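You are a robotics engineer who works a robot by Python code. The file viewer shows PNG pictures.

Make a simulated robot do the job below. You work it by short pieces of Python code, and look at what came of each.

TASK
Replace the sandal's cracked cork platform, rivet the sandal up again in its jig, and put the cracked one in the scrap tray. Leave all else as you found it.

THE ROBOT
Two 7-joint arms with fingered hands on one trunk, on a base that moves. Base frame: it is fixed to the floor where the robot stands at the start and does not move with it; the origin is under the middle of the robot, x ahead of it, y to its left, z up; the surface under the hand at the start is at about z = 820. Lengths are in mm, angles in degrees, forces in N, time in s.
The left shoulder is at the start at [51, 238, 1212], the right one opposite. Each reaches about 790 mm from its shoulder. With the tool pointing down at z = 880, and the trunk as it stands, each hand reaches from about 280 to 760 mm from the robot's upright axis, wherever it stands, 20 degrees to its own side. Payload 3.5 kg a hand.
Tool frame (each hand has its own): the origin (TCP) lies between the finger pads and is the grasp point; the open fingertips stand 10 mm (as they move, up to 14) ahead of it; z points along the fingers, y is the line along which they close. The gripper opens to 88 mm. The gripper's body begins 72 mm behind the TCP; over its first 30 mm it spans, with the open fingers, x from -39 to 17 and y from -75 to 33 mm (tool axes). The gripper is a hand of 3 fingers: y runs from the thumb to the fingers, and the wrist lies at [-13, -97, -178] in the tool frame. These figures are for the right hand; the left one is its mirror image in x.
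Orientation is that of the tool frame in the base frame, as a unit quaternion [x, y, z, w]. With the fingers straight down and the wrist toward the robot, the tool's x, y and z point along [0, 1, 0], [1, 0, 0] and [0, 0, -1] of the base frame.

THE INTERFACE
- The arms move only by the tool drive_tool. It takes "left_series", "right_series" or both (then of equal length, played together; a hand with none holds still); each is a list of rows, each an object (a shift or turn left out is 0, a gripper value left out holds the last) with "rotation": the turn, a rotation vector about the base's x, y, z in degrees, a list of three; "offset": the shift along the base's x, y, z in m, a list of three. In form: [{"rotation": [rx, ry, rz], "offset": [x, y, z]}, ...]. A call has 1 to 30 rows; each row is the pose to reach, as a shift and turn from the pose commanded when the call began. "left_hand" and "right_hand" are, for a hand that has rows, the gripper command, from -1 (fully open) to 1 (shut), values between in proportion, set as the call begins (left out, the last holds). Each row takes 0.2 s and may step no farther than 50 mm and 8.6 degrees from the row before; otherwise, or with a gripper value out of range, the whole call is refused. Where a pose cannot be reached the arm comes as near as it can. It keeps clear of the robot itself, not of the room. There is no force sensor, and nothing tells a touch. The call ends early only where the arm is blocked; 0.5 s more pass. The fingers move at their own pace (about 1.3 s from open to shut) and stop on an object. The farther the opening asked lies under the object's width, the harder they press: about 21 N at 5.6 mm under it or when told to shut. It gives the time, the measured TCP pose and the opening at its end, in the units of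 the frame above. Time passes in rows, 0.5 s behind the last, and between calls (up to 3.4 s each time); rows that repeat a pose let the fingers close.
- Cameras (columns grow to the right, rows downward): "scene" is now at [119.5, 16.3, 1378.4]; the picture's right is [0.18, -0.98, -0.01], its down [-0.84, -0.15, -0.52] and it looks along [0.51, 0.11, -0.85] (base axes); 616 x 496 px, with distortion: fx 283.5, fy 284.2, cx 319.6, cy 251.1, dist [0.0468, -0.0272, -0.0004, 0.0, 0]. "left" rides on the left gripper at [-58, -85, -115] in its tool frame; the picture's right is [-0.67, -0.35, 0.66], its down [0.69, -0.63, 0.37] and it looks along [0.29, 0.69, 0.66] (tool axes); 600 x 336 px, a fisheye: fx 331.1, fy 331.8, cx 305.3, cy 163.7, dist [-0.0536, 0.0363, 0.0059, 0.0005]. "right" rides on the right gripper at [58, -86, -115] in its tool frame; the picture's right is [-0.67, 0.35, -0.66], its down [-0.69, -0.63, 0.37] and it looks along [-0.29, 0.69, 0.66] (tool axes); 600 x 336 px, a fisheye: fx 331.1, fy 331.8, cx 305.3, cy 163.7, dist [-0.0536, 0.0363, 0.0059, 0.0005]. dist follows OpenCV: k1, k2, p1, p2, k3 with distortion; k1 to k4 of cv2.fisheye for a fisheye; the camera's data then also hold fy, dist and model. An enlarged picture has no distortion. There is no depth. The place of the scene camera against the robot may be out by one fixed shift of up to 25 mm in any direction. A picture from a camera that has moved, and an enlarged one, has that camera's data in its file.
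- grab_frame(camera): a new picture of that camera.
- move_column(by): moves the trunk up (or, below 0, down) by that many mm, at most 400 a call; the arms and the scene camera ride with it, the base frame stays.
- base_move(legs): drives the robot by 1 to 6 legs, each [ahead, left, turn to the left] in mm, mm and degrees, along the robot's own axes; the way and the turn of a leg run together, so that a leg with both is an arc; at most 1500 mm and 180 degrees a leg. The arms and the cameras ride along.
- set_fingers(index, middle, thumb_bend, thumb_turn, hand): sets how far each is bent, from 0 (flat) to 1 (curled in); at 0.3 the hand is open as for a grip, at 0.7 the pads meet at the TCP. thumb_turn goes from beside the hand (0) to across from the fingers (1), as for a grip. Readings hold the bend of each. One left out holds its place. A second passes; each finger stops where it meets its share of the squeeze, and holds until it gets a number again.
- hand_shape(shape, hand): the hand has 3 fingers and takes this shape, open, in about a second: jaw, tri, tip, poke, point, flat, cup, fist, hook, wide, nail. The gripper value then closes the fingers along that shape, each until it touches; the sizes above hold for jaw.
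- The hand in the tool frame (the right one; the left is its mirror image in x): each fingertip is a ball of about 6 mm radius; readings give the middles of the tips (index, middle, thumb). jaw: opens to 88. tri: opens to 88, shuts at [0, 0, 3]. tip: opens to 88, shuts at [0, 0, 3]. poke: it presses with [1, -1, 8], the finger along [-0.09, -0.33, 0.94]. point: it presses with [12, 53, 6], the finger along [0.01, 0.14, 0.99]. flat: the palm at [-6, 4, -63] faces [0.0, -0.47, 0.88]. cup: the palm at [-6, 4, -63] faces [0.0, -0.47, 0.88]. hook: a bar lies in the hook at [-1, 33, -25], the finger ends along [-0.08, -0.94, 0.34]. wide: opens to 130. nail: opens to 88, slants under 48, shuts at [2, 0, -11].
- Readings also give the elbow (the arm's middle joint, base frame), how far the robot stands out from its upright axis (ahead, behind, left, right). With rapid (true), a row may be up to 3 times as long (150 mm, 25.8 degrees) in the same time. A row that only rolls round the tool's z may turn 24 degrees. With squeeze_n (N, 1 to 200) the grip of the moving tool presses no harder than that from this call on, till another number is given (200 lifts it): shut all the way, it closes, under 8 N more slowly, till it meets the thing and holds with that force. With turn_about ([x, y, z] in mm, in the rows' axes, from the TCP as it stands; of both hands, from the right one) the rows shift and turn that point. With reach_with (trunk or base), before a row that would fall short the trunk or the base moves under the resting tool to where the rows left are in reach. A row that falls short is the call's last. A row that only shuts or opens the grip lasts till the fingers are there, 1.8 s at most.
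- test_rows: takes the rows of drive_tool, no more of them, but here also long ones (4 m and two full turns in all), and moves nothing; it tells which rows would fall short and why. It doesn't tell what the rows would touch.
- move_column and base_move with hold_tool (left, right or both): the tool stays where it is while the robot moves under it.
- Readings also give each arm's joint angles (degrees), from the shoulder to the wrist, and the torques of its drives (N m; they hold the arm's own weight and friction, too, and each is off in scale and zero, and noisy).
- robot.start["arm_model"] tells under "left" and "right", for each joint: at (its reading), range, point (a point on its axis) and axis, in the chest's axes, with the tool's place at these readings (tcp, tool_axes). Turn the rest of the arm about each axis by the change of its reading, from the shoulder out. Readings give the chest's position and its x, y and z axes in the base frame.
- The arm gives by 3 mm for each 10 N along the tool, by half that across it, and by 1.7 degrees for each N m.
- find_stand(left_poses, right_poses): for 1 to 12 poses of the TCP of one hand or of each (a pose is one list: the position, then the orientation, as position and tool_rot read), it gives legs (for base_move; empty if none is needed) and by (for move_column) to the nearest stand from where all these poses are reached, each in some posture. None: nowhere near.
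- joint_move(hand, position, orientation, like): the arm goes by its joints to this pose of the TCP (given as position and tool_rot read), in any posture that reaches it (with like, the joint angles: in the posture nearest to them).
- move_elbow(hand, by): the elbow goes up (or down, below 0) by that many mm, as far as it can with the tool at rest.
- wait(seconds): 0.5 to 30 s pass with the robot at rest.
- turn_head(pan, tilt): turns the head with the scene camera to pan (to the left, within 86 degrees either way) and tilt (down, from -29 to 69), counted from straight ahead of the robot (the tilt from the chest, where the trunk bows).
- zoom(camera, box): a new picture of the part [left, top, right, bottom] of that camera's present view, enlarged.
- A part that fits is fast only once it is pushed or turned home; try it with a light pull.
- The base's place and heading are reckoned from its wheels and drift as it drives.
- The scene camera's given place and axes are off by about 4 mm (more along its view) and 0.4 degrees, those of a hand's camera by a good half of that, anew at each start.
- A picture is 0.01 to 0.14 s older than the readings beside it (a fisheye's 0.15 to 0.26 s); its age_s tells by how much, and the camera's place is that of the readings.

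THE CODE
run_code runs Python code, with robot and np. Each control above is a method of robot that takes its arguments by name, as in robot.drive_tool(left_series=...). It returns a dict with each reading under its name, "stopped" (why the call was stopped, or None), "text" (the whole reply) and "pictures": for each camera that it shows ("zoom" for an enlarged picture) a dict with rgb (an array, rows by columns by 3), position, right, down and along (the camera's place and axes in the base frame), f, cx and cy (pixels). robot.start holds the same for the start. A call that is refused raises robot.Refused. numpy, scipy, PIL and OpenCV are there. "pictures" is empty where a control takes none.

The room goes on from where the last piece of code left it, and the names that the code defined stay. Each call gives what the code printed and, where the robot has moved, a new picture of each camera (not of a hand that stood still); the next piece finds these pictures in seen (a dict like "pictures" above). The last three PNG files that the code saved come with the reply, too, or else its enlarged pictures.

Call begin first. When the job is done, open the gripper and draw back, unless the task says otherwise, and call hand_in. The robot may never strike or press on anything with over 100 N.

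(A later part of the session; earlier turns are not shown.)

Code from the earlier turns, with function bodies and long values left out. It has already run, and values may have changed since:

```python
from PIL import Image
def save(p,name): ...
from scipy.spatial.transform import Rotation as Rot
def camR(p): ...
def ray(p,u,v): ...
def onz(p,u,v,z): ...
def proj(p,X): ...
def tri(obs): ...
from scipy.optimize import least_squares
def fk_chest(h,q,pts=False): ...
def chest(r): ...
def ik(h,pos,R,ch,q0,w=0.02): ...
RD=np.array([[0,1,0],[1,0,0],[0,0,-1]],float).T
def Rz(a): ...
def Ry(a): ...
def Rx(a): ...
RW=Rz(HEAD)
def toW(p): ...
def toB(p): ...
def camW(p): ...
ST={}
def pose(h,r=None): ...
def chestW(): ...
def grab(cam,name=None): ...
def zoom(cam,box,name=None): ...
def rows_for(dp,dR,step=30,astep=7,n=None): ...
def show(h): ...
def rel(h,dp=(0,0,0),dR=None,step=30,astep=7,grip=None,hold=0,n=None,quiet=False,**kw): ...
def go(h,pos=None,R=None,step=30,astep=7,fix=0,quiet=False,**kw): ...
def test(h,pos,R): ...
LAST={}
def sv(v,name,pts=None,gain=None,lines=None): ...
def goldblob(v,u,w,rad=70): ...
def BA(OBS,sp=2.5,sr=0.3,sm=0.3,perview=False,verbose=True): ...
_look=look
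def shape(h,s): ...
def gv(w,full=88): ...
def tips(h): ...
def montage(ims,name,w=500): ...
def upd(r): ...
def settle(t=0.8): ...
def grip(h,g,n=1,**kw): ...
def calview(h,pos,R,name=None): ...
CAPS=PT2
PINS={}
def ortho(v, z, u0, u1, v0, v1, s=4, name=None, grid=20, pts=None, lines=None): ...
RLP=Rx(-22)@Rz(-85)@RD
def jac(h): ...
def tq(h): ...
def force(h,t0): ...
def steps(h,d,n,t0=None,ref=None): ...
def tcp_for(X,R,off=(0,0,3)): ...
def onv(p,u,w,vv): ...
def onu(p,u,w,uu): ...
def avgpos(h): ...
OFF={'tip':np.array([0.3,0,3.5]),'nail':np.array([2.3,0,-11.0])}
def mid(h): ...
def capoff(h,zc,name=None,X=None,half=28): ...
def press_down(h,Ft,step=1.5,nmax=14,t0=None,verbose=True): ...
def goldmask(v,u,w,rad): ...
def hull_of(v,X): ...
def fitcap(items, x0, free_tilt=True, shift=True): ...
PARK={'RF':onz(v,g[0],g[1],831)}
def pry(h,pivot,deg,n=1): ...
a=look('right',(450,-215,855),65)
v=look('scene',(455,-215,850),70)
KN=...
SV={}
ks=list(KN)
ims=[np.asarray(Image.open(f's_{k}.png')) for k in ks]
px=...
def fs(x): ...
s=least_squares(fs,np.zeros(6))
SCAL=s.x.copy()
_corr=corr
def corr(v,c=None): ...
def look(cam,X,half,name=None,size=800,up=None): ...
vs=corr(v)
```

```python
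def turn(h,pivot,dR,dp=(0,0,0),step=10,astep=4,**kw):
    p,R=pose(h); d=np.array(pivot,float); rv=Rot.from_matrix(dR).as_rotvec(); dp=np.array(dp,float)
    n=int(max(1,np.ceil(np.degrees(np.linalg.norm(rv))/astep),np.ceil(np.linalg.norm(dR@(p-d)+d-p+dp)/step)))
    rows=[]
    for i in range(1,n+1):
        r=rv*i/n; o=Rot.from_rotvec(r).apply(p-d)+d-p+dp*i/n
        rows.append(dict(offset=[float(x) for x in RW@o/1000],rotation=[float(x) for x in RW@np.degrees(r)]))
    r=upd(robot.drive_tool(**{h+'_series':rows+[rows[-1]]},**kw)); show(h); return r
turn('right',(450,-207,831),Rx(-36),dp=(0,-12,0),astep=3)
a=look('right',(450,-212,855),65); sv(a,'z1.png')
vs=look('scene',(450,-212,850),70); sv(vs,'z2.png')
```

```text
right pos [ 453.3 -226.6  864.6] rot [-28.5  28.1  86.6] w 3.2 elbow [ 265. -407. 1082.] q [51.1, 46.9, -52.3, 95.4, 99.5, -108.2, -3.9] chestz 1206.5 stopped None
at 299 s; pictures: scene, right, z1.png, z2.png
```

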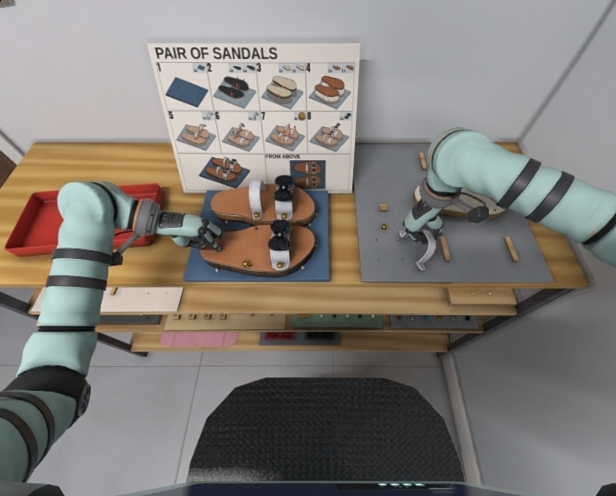

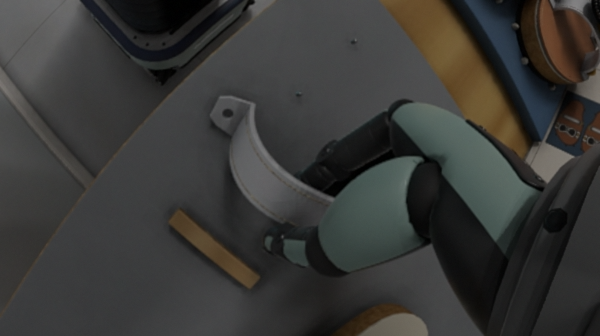

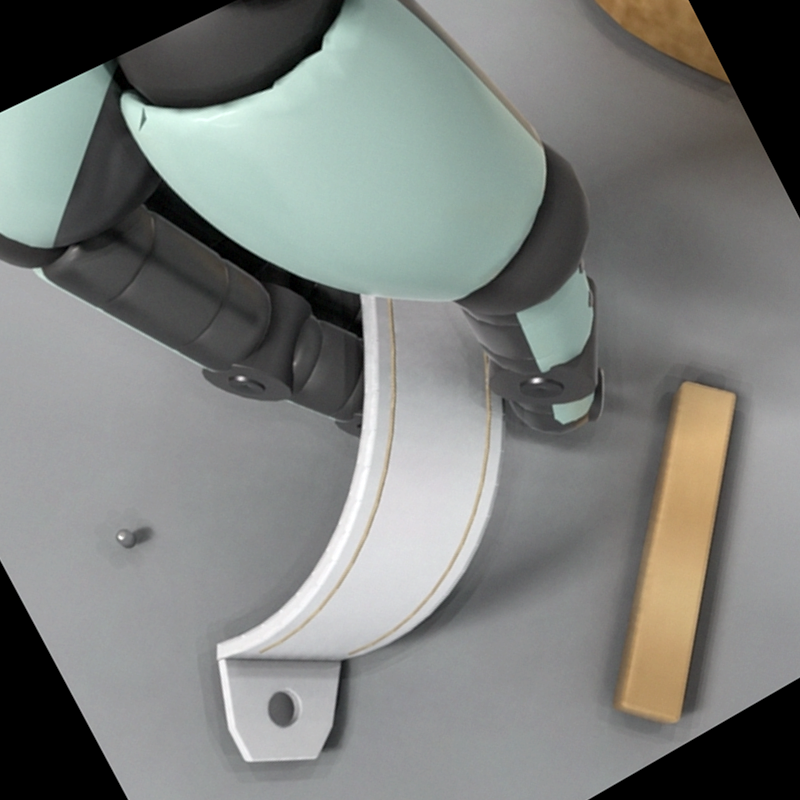

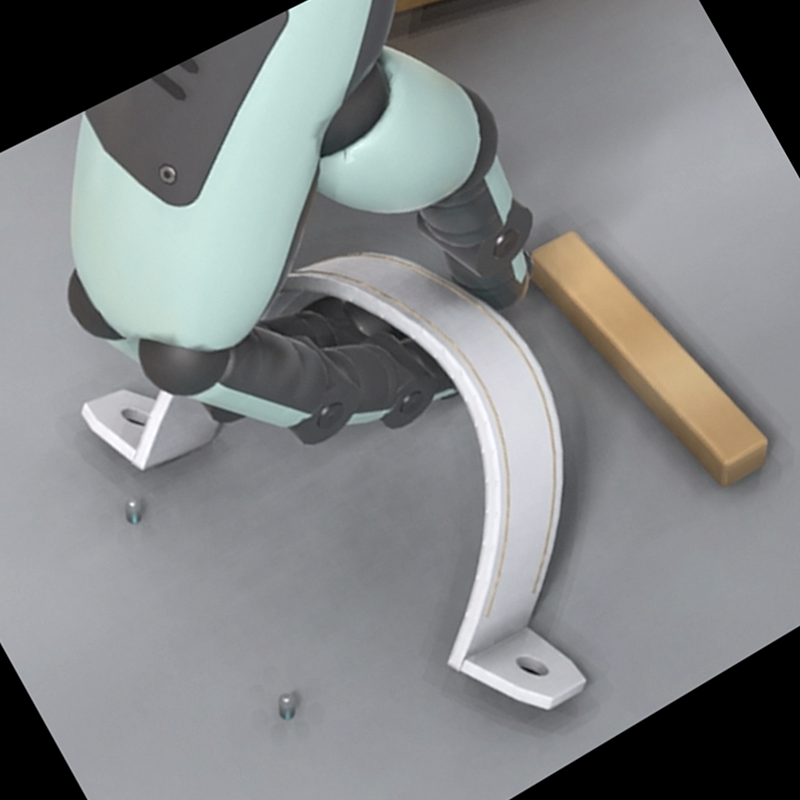

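```python
c1=tri([(a,219,651),(vs,452,662)]); c2=tri([(a,340,662),(vs,530,630)]); h1=tri([(a,284,709),(vs,532,667)]); print(c1,c2,h1)
d=c1[0]-c2[0]; print(d,np.degrees(np.arctan2(d[2],np.hypot(d[0],d[1]))))
o,dd=ray(vs,137,416); 
from scipy.optimize import brentq
ts=np.linspace(560,700,1401); P=o+np.outer(ts,dd); D=np.linalg.norm(P-h1[0],axis=1); i=np.where(np.diff(np.sign(D-87.5)))[0]; print(P[i])
```

```text
(array([ 405.75, -193.06,  838.15]), array([0.56, 0.56])) (array([ 409.9 , -212.19,  826.77]), array([0.13, 0.13])) (array([ 399.89, -205.65,  833.17]), array([0.48, 0.48]))
[-4.15 19.13 11.38] 30.165234245623473
[[ 445.68 -158.06  890.62]
 [ 482.61 -177.27  835.84]]
at 299 s; pictures: none, as the robot has not moved
```

```python
rel('right',(0,-16,5),step=5,quiet=True)
ax=Rz(19)@np.array([1,0,0.])
turn('right',(450,-214,830),Rot.from_rotvec(ax*np.radians(-22)).as_matrix(),astep=3)
a=look('right',(450,-212,855),65); sv(a,'z1.png')
vs=look('scene',(450,-212,850),70); sv(vs,'z2.png')
```

```text
right pos [ 446.3 -225.5  877.9] rot [-49.4  38.6  79.3] w 3.2 elbow [ 291. -380. 1095.] q [58.8, 42.6, -66.1, 98.8, 94.9, -124.3, 18.3] chestz 1207.1 stopped None
at 304 s; pictures: scene, right, z1.png, z2.png
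```

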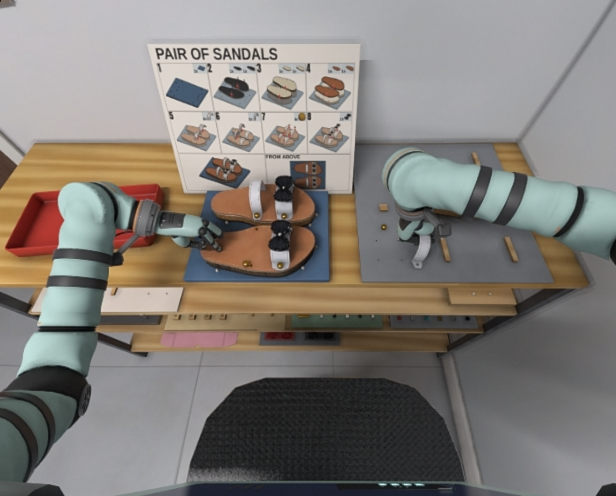

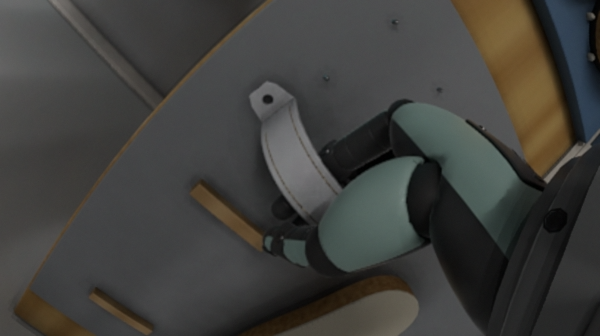

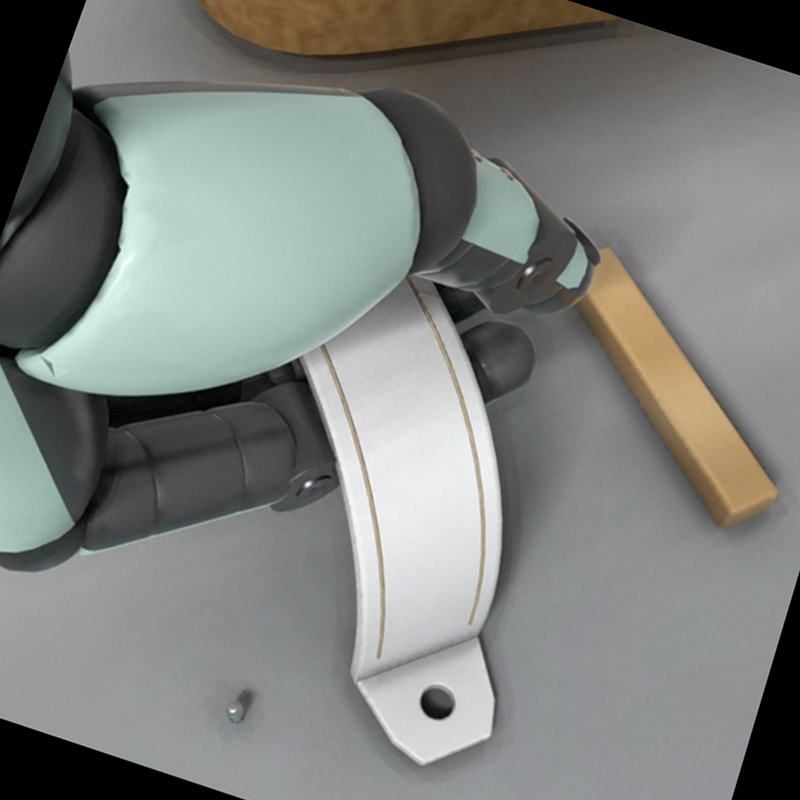

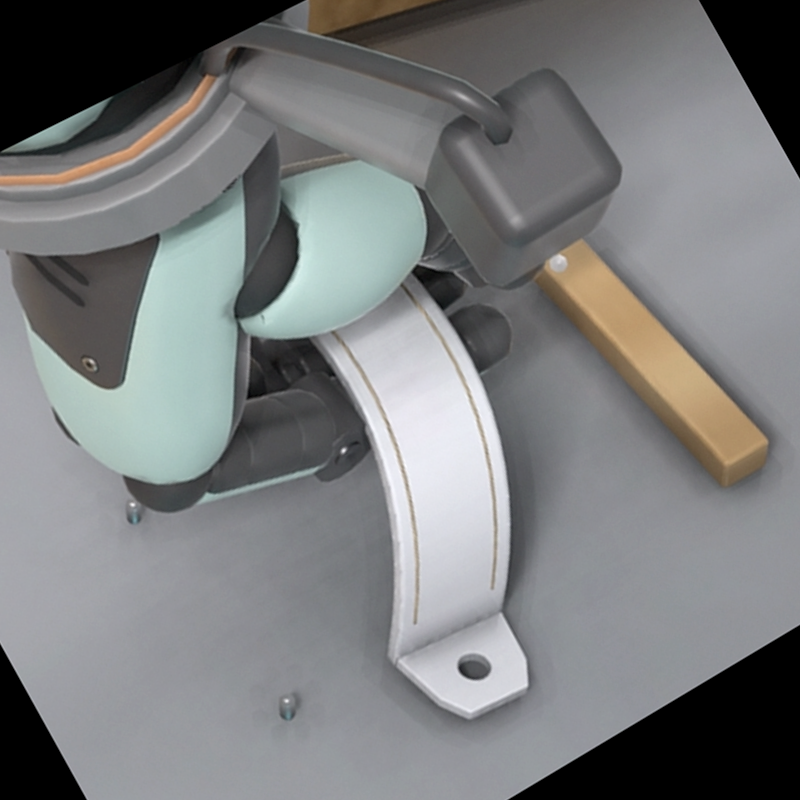

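```python
c1=tri([(a,358,682),(vs,397,658)]); c2=tri([(a,479,637),(vs,502,613)]); h1=tri([(a,437,701),(vs,474,667)]); print(c1,c2,h1)
d=c1[0]-c2[0]; print(d,np.degrees(np.arctan2(d[2],np.hypot(d[0],d[1]))))
rel('right',(0,0,-9),step=2,hold=1)
a=look('right',(450,-212,855),65); sv(a,'z1.png')
vs=look('scene',(450,-212,850),70); sv(vs,'z2.png'); print(tips('right'))
```

```text
(array([ 417.72, -189.55,  827.69]), array([0.28, 0.28])) (array([ 417.38, -212.03,  823.21]), array([0.51, 0.51])) (array([ 409.94, -200.49,  825.21]), array([0.33, 0.33]))
[ 0.34 22.48  4.48] 11.259319735080007
right pos [ 445.8 -225.   865.8] rot [-49.4  38.6  79.3] w 3.2 elbow [ 288. -373. 1086.] q [57.9, 41.9, -66.2, 97.9, 93.0, -123.1, 17.4] chestz 1207.2 stopped None
[[ 441.61 -223.14  857.3 ]
 [ 455.65 -223.25  860.35]
 [ 445.31 -230.47  871.76]]
at 306 s; pictures: scene, right, z1.png, z2.png
```

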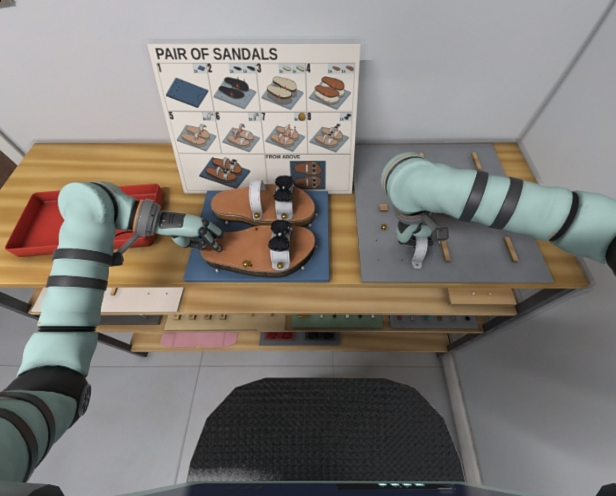

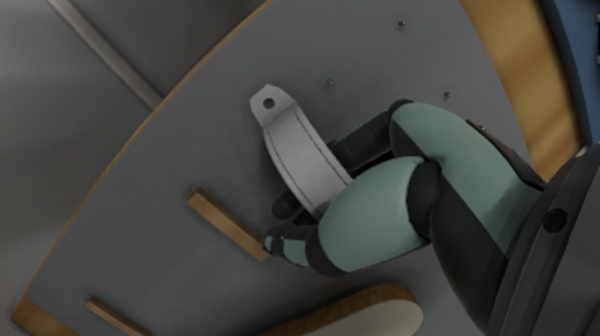

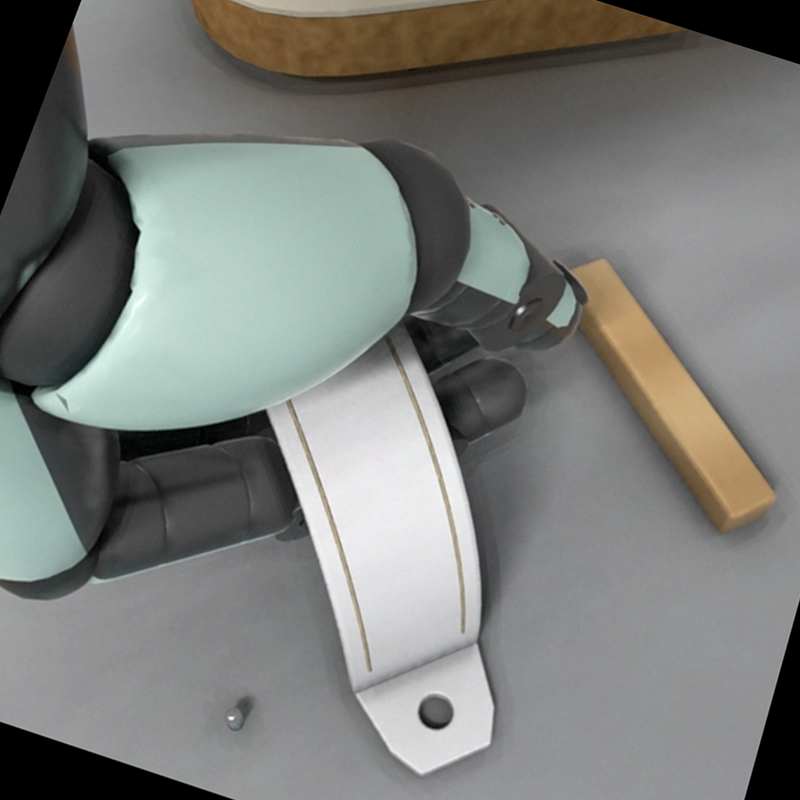

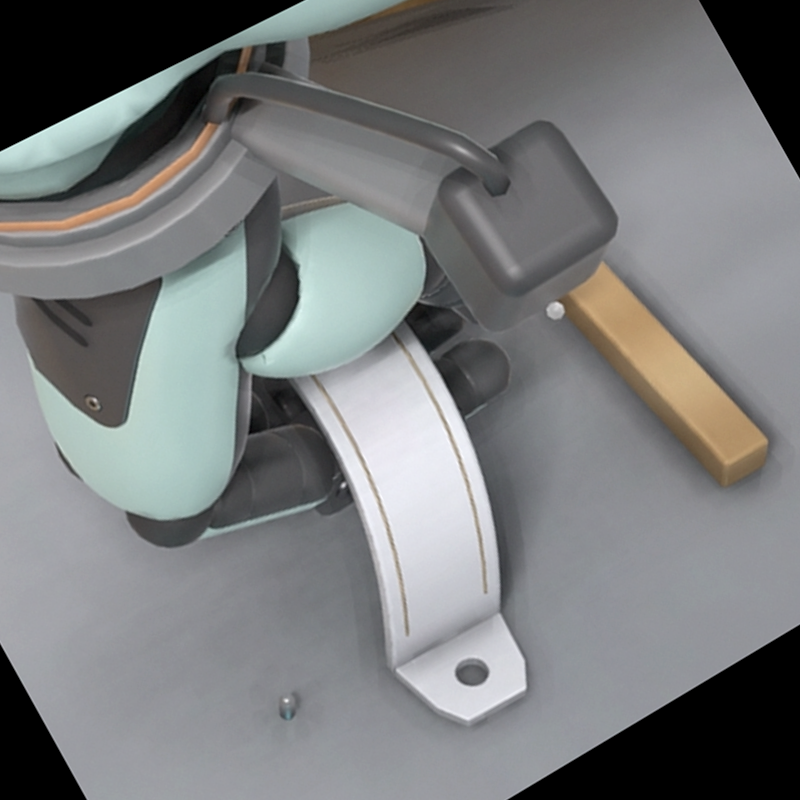

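```python
upd(robot.set_fingers(thumb_bend=0.3,index=0.68,middle=0.68,hand='right')); settle(); print(tips('right'),ST['right_bend'])
vs=look('scene',(450,-212,850),70); sv(vs,'z1.png')
rel('right',(1,48,0),step=6)
vs=look('scene',(450,-200,850),70); sv(vs,'z2.png'); print(tips('right'))
```

```text
[[ 441.61 -223.14  857.3 ]
 [ 455.69 -223.58  858.45]
 [ 446.84 -252.34  905.99]] [0.68, 0.68, 0.33, 1.0]
right pos [ 446.  -176.7  868.2] rot [-49.4  38.6  79.3] w 42.7 elbow [ 308. -337. 1086.] q [61.7, 34.7, -69.0, 93.6, 95.3, -125.2, 22.5] chestz 1207.1 stopped None
[[ 441.73 -175.05  859.7 ]
 [ 455.8  -175.48  860.85]
 [ 448.14 -204.28  908.62]]
at 311 s; pictures: scene, right, z1.png, z2.png
```

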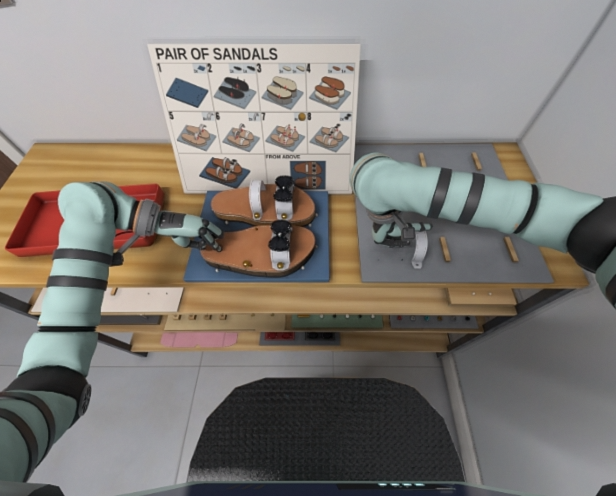

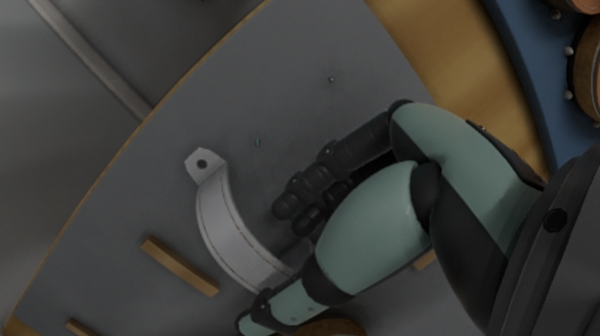

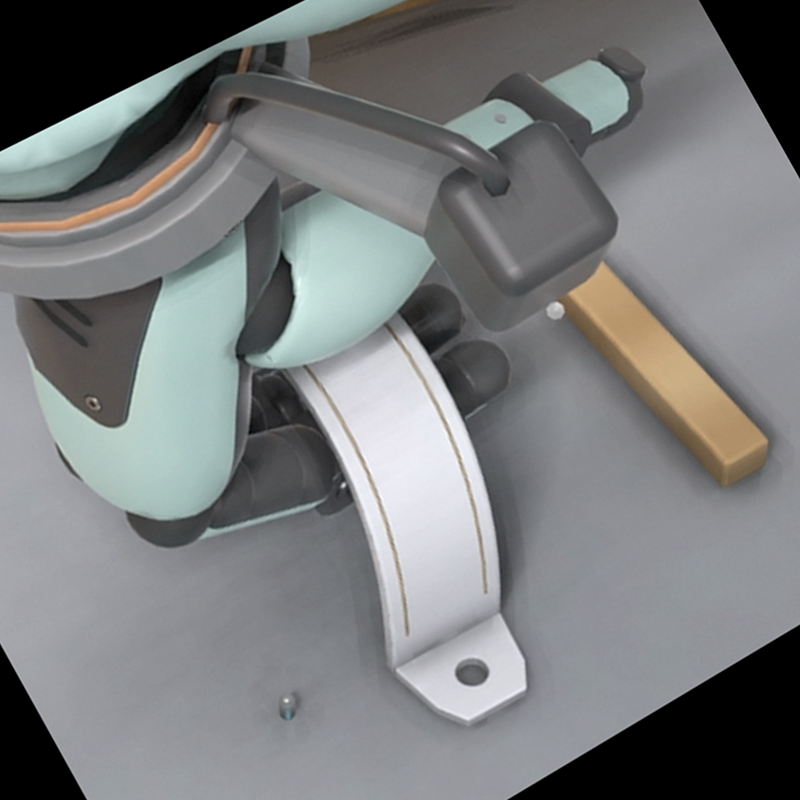

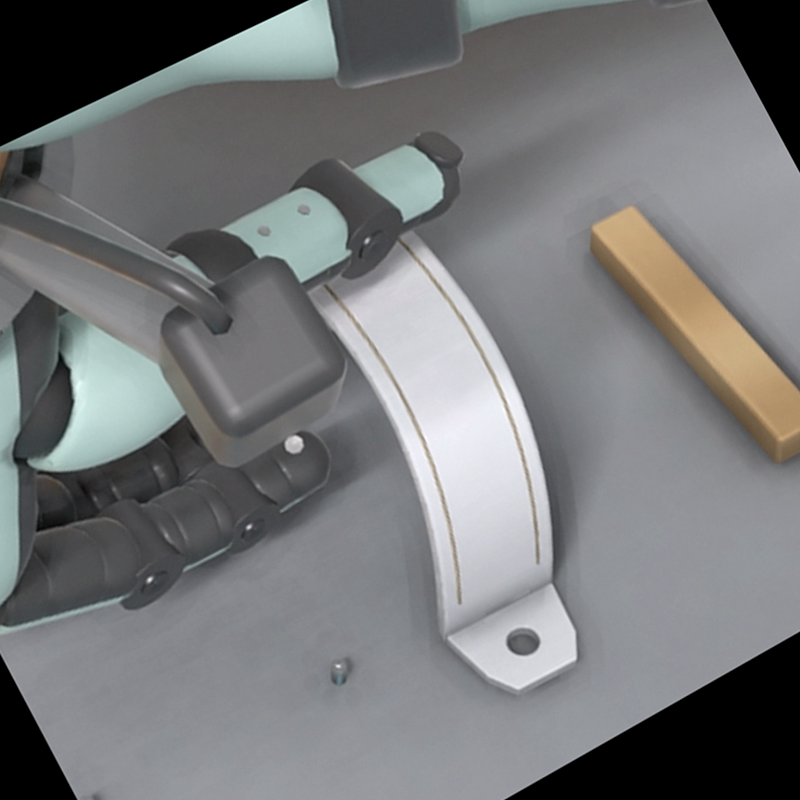

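```python
rel('right',(0,12,4),step=6,quiet=True); rel('right',(0,0,75),step=20,quiet=True)
go('right',(440,-100,965),Rz(45)@RD)
shape('right','nail'); grip('right',gv(21),squeeze_n=3)
rel('left',(0,0,22),step=10,quiet=True); go('left',(440,275,905),RLP)
RC=Rz(15)@RD
go('right',(400,150,960),RC,step=35)
go('right',(391,159,905),RC)
a=look('right',(388,157,868),30); sv(a,'z1.png')
b=look('left',(388,157,868),30); sv(b,'z2.png')
ga=goldblob(a,400,400,300); gb=goldblob(b,400,400,300); print(ga,gb,tri([(a,*ga[:2]),(b,*gb[:2])]))
```

```text
right pos [ 440.9 -100.5  966.5] rot [ 0.   0.  44.9] w 42.7 elbow [ 240. -411. 1056.] q [43.2, 45.4, -36.4, 120.3, 79.7, -90.7, 45.8] chestz 1205.9 stopped None
nail 76.9 [0.31, 0.92, 0.35, 0.98] [[-0.1, 48.8, 2.6], [-8.1, -3.5, -39.6], [-0.4, -49.4, 1.3]]
grip 0.523 w 21.2 [0.71, 0.93, 0.5, 1.0] [[2.0, 16.1, -11.2], [-7.3, -3.4, -39.9], [2.2, -17.4, -12.3]] [ 440.5 -100.3  966.1]
left pos [439.4 277.4 906.3] rot [-17.8 -16.4 -83.8] w 0.0 elbow [163. 403. 979.] q [22.7, 34.1, 7.5, 84.5, 133.1, -121.1, -31.9] chestz 1206.1 stopped None
right pos [400.5 148.  958.1] rot [ 0.   0.  15.4] w 21.2 elbow [ 299. -168. 1052.] q [63.0, 0.7, -59.1, 96.3, 61.7, -123.7, 110.8] chestz 1207.4 stopped None
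right pos [391. 158. 906.] rot [-0.3  0.  14.7] w 21.2 elbow [ 289. -160. 1038.] q [60.8, -0.4, -66.1, 91.5, 54.1, -114.5, 110.4] chestz 1206.9 stopped None
(432.894288102878, 365.3317535253691, np.float64(185.7992028411437)) (371.51920682639457, 386.01827052523964, np.float64(144.79131784688204)) (array([390.37, 153.34, 867.28]), array([0.02, 0.02]))
at 327 s; pictures: scene, right, left, z1.png, z2.png
```

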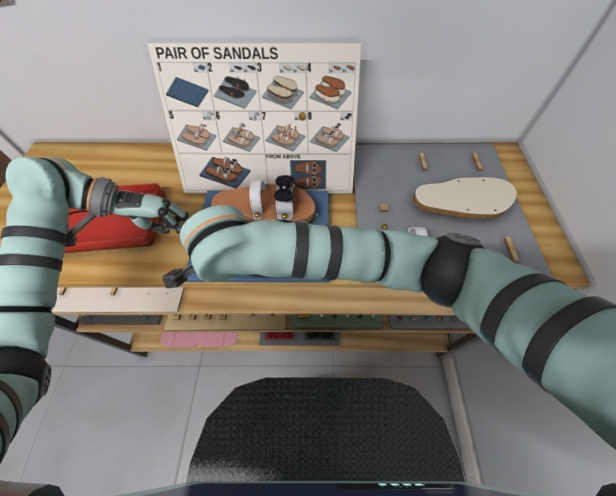

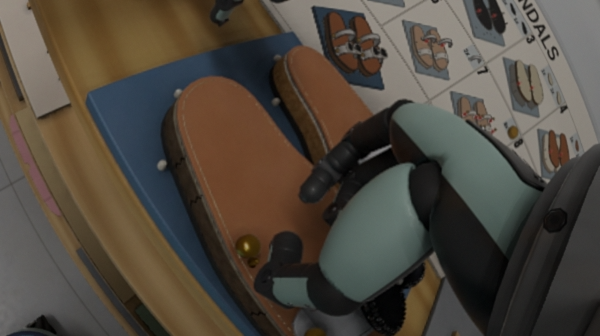

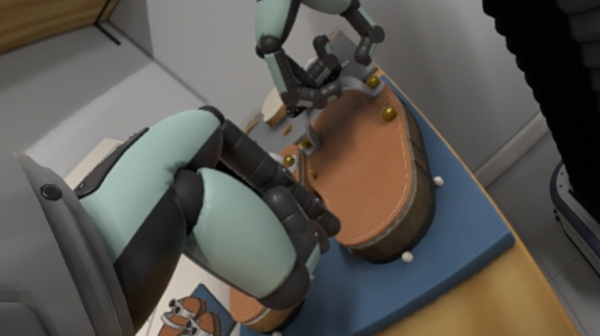

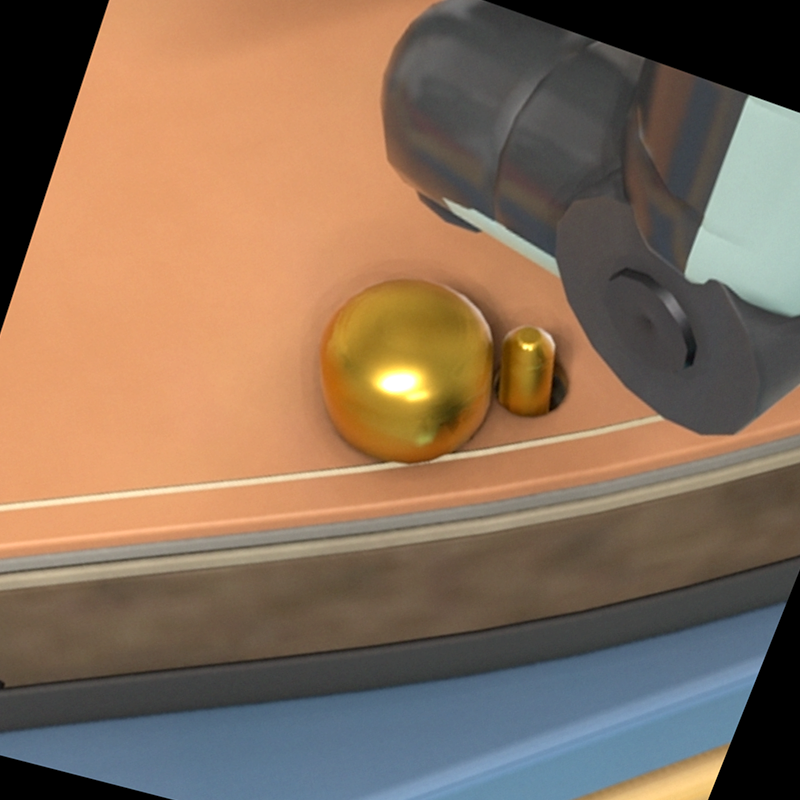

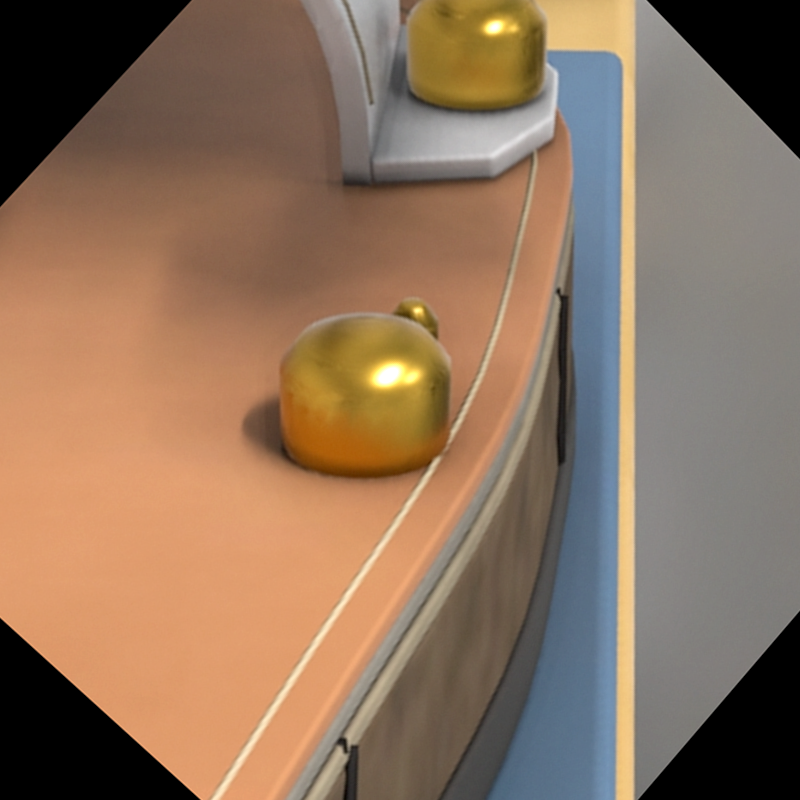

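```python
Xc,e=tri([(a,407,370),(b,366,394)]); print(Xc,e,'post',tri([(a,528,338),(b,414,305)]))
RC=Rz(0)@RD
go('right',tcp_for([Xc[0],Xc[1],884],RC,OFF['nail']),RC,step=10,fix=1)
a=look('right',(389,156,872),30); sv(a,'z1.png',pts=np.r_[tips('right')[[0,2]],[Xc]])
b=look('left',(389,156,872),30); sv(b,'z2.png',pts=np.r_[tips('right')[[0,2]],[Xc]])
```

```text
[390.6  155.37 867.54] [0.05 0.05] post (array([387.56, 146.86, 871.21]), array([0.1, 0.1]))
right pos [390.7 153.4 872. ] rot [ 0.   0.  -0.4] w 21.2 elbow [ 282. -150. 1043.] q [62.1, -2.9, -72.3, 84.5, 56.1, -119.0, 130.2] chestz 1207.4 stopped None
at 330 s; pictures: scene, right, z1.png, z2.png
```

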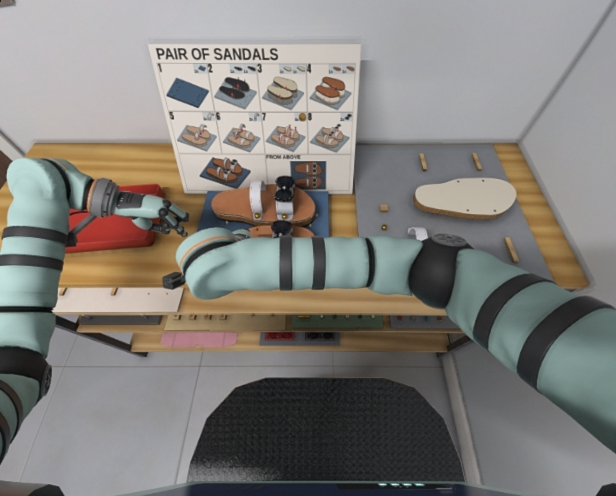

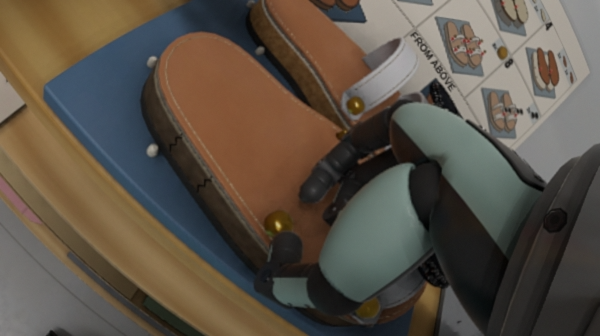

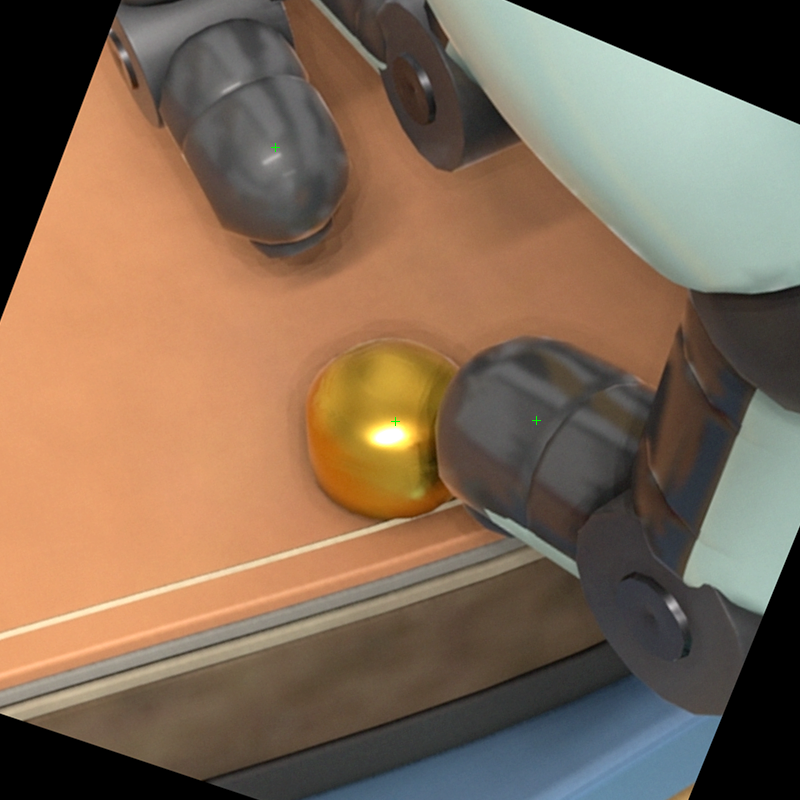

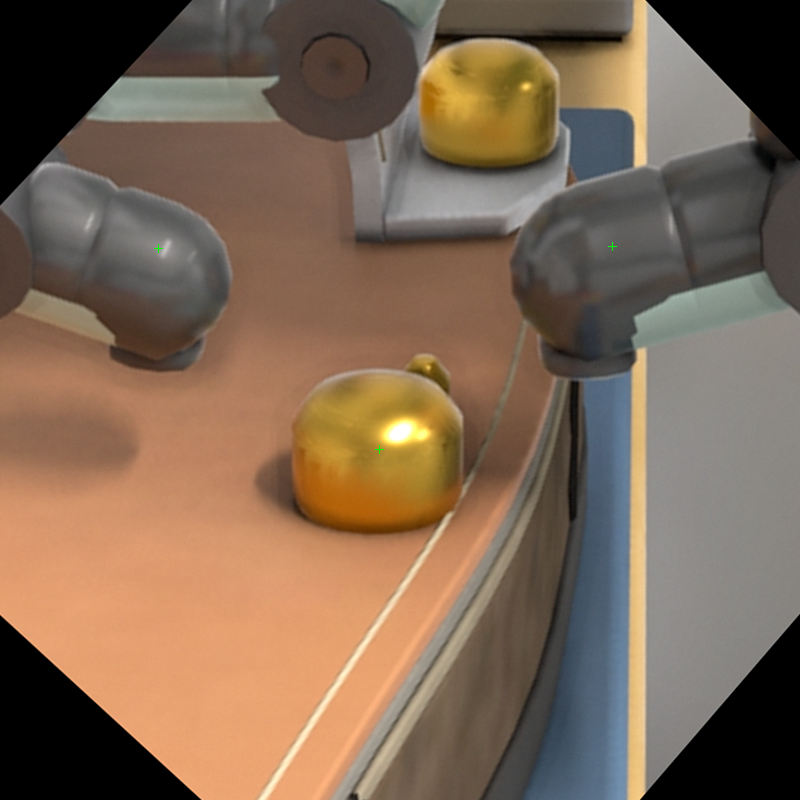

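```python
Xc,e=tri([(a,391,429),(b,378,451)]); gi=tri([(a,272,169),(b,157,282)]); gt=tri([(a,527,424),(b,590,275)]); print(Xc,e,gi,gt)
p,R=pose('right'); print('tool',(gi[0]-p)@R,(gt[0]-p)@R)
d=Xc-(gi[0]+gt[0])/2; print(d)
rel('right',(d[0],d[1],d[2]+7),step=4,hold=1)
tR=press_down('right',1.0,step=1.0,nmax=8)
a=look('right',(389,156,872),25,'a0.png'); b=look('left',(389,156,872),25,'a1.png'); montage(['a0.png','a1.png'],'z1.png',700)
```

```text
[390.46 155.88 867.41] [0.25 0.25] (array([407.13, 155.52, 881.07]), array([0.15, 0.15])) (array([375.  , 155.02, 882.12]), array([0.1, 0.1]))
tool [ 2.19 16.35 -8.67] [  1.56 -15.79  -9.72]
[ -0.6    0.61 -14.19]
right pos [389.5 153.  864. ] rot [-0.1 -0.1 -0.2] w 21.2 elbow [ 293. -149. 1052.] q [65.0, -2.1, -75.7, 83.9, 58.1, -116.3, 132.3] chestz 1207.1 stopped None
  right 0 [391.  153.9 864.2] [-0.6 -0.4  1.4]
at 332 s; pictures: scene, right, a0.png, a1.png, z1.png
```

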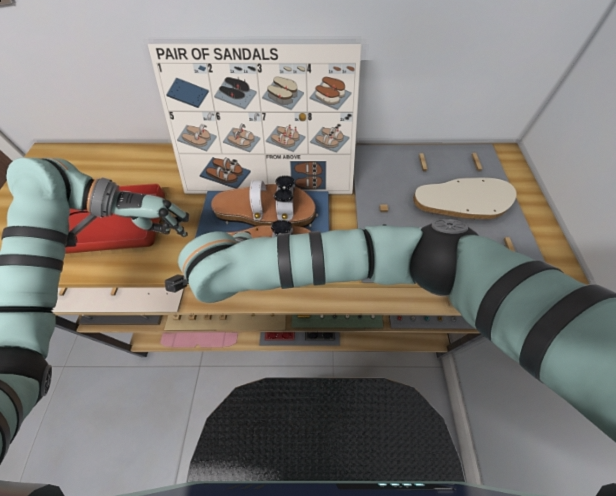

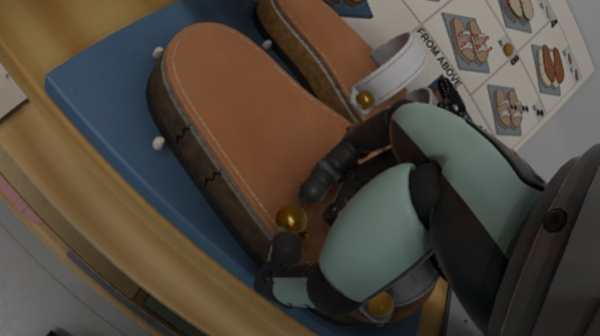

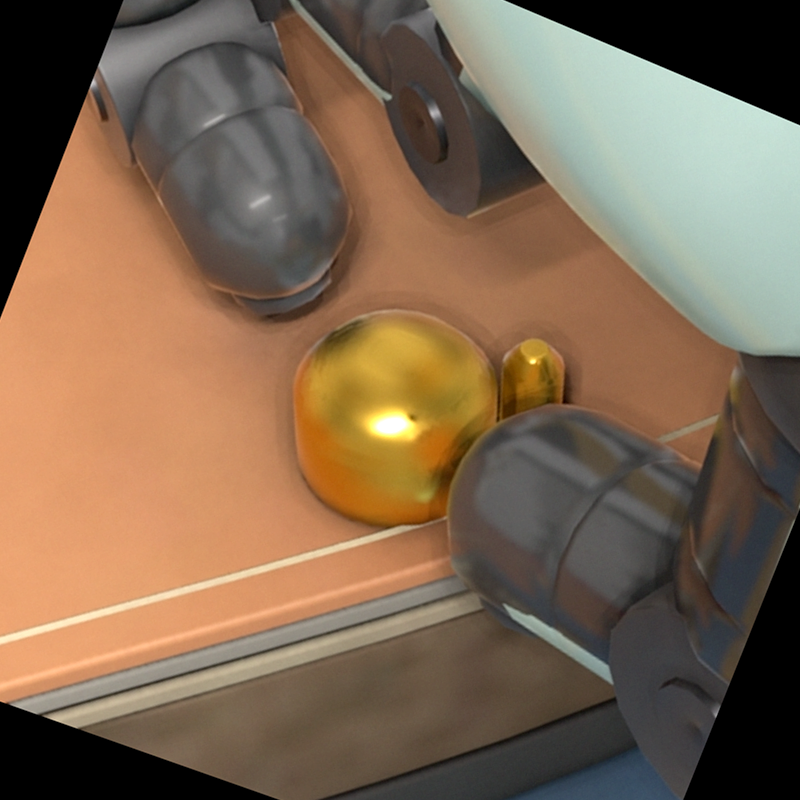

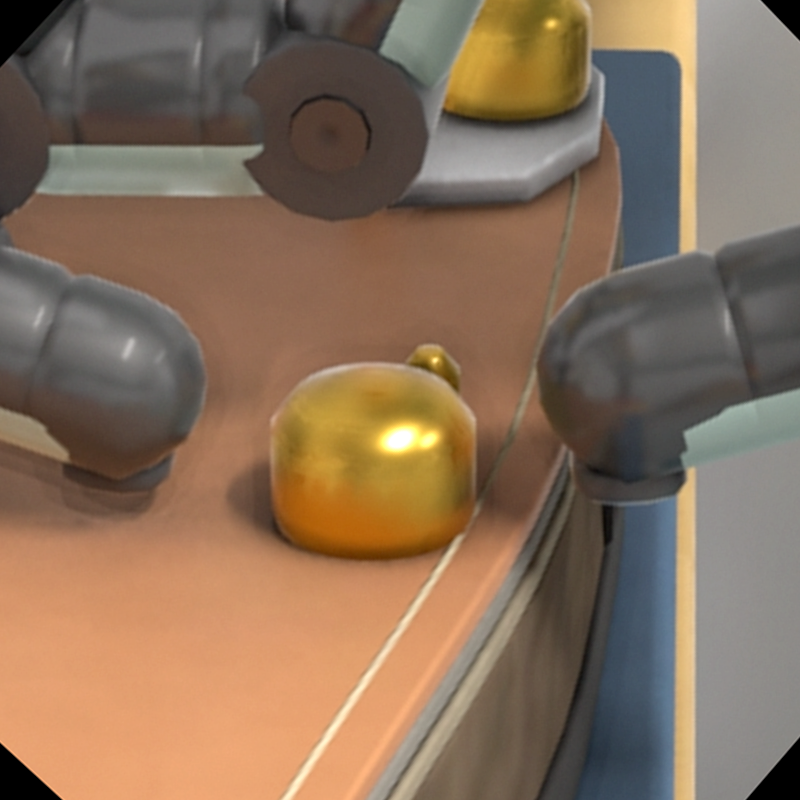

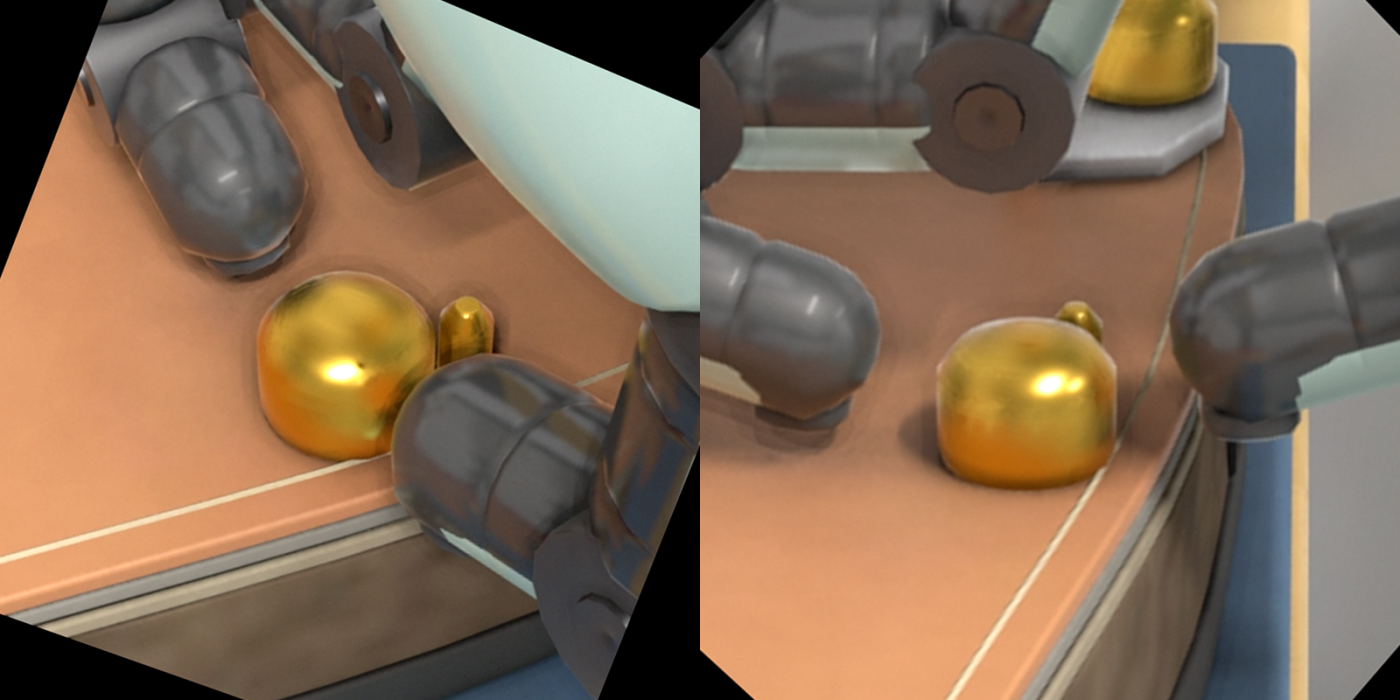

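```python
Xc,e=tri([(a,396,417),(b,373,460)]); gi=tri([(a,260,211),(b,119,378)]); gt=tri([(a,553,508),(b,633,372)]); print(Xc,e,gi,gt)
d=Xc-(gi[0]+gt[0])/2; print(d)
rel('right',(d[0],d[1],0),hold=1,quiet=True)
steps('right',(0,0,-1),2,t0=tR)
a=look('right',(389,156,872),25,'a0.png'); b=look('left',(389,156,872),25,'a1.png'); montage(['a0.png','a1.png'],'z1.png',700)
```

```text
[390.96 154.93 867.46] [0.31 0.31] (array([407.01, 155.14, 873.05]), array([0.5, 0.5])) (array([374.78, 154.56, 873.93]), array([0.44, 0.44]))
[ 0.07  0.08 -6.03]
0 pos [391.1 154.  863.8] lag [ 0.1 -0.2  0.4] F [-0.7 -0.2  1.1] w 21.2 tips [2.0, 16.1, -11.2] [2.2, -17.4, -12.3] dT [-0.33 -0.29 -0.11 -0.55 -0.02 -0.02  0.  ]
1 pos [389.9 154.1 861.6] lag [-1.1 -0.1 -0.8] F [-0.6 -0.5  1. ] w 21.2 tips [2.0, 16.1, -11.2] [2.2, -17.4, -12.3] dT [-0.27 -0.32  0.05 -0.5  -0.02  0.04 -0.04]
at 334 s; pictures: scene, a0.png, a1.png, z1.png
```

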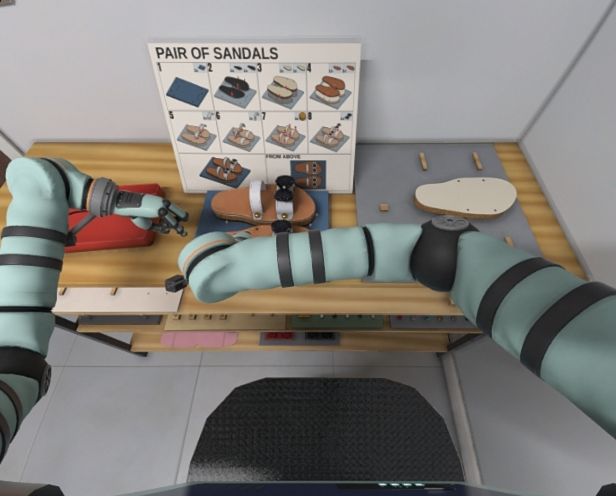

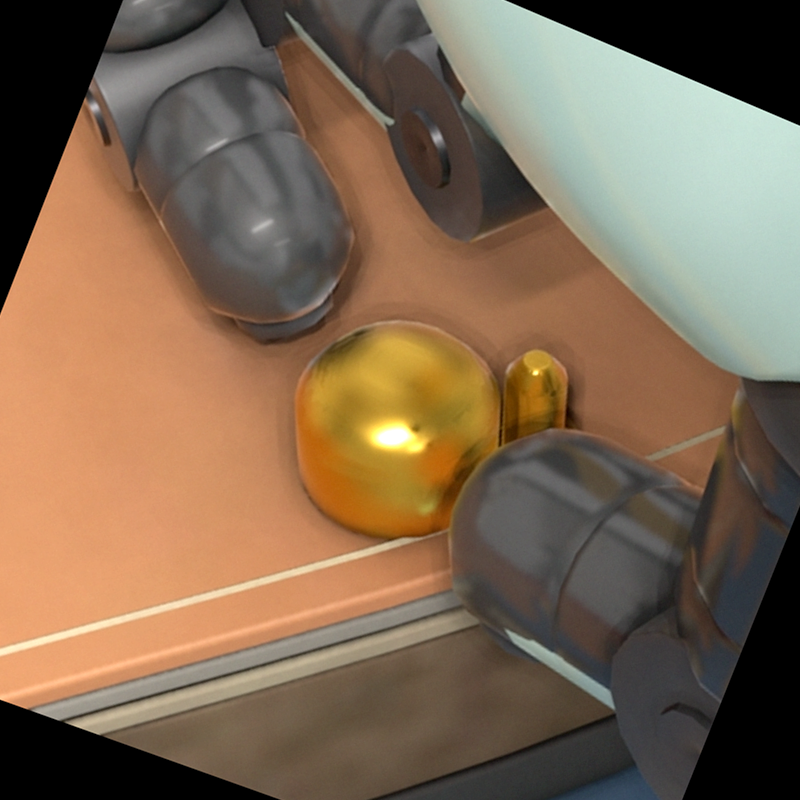

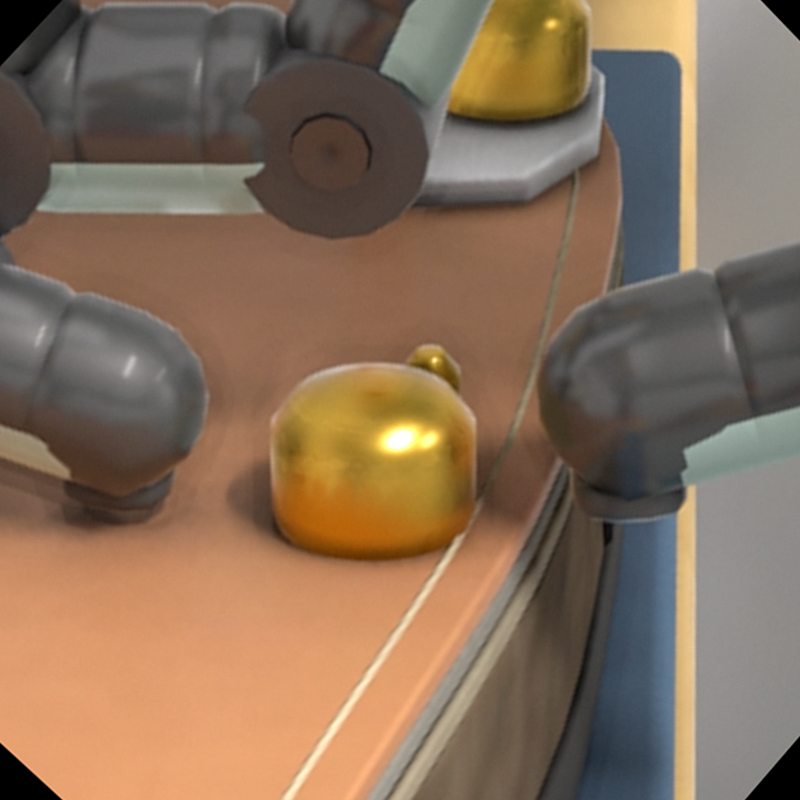

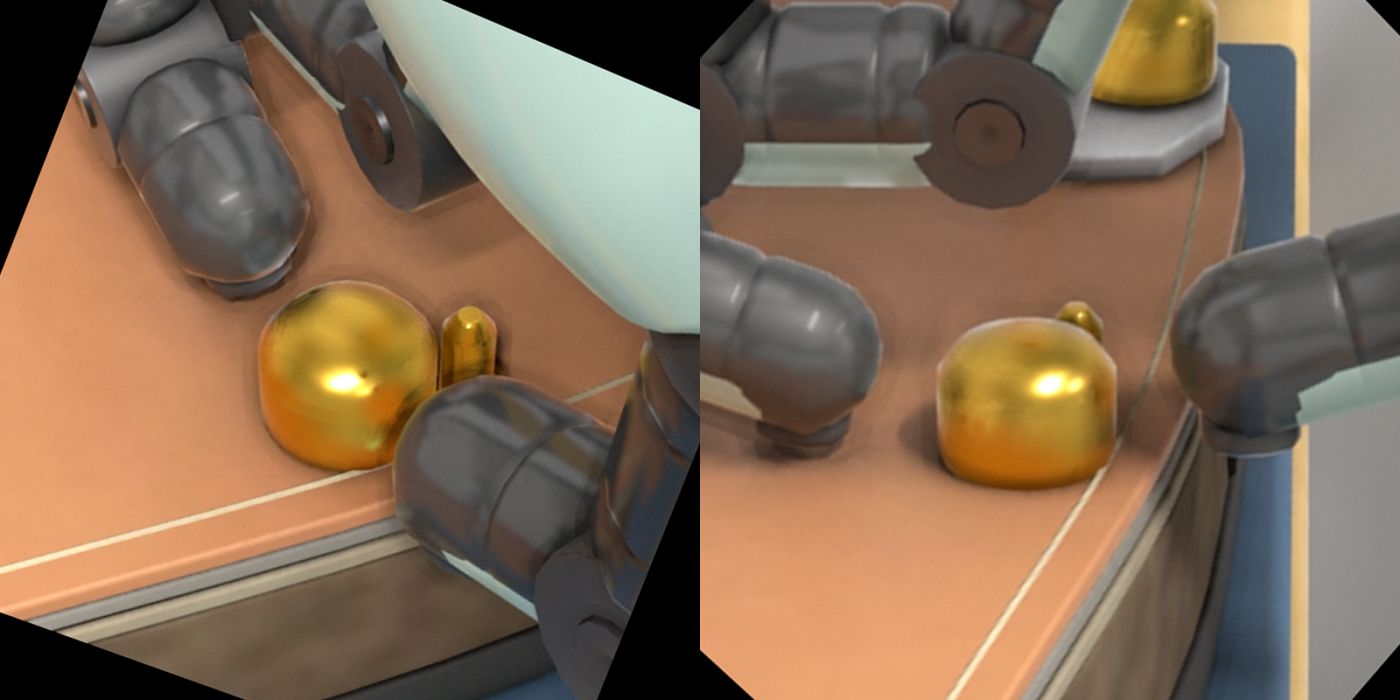

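```python
rel('right',(0,0,-0.6),hold=1,quiet=True)
grip('right',1,squeeze_n=2.5)
b=look('left',(389,156,872),25,'a0.png')
rel('right',(0.5,1.5,4),step=3,quiet=True); rel('right',(12,4,6),step=5,quiet=True); print(ST['right_gripper_width'],ST['right_fingertips'])
b=look('left',mid('right')-[0,0,4],25,'a1.png'); a=look('right',mid('right')-[0,0,4],25,'a2.png'); print(ST['right_gripper_width'],ST['right_fingertips'])
montage(['a0.png','a1.png','a2.png'],'z1.png',600)
```

```text
grip 1 w 9.7 [0.74, 0.96, 0.5, 1.0] [[3.8, 9.4, -11.4], [-7.3, -3.4, -44.1], [1.9, -13.3, -11.8]] [390.3 154.4 862.1]
9.6 [[3.8, 9.4, -11.4], [-7.3, -3.4, -44.1], [1.9, -13.3, -11.8]]
9.6 [[3.8, 9.4, -11.4], [-7.3, -3.4, -44.1], [1.9, -13.3, -11.8]]
at 339 s; pictures: scene, right, a1.png, a2.png, z1.png
```

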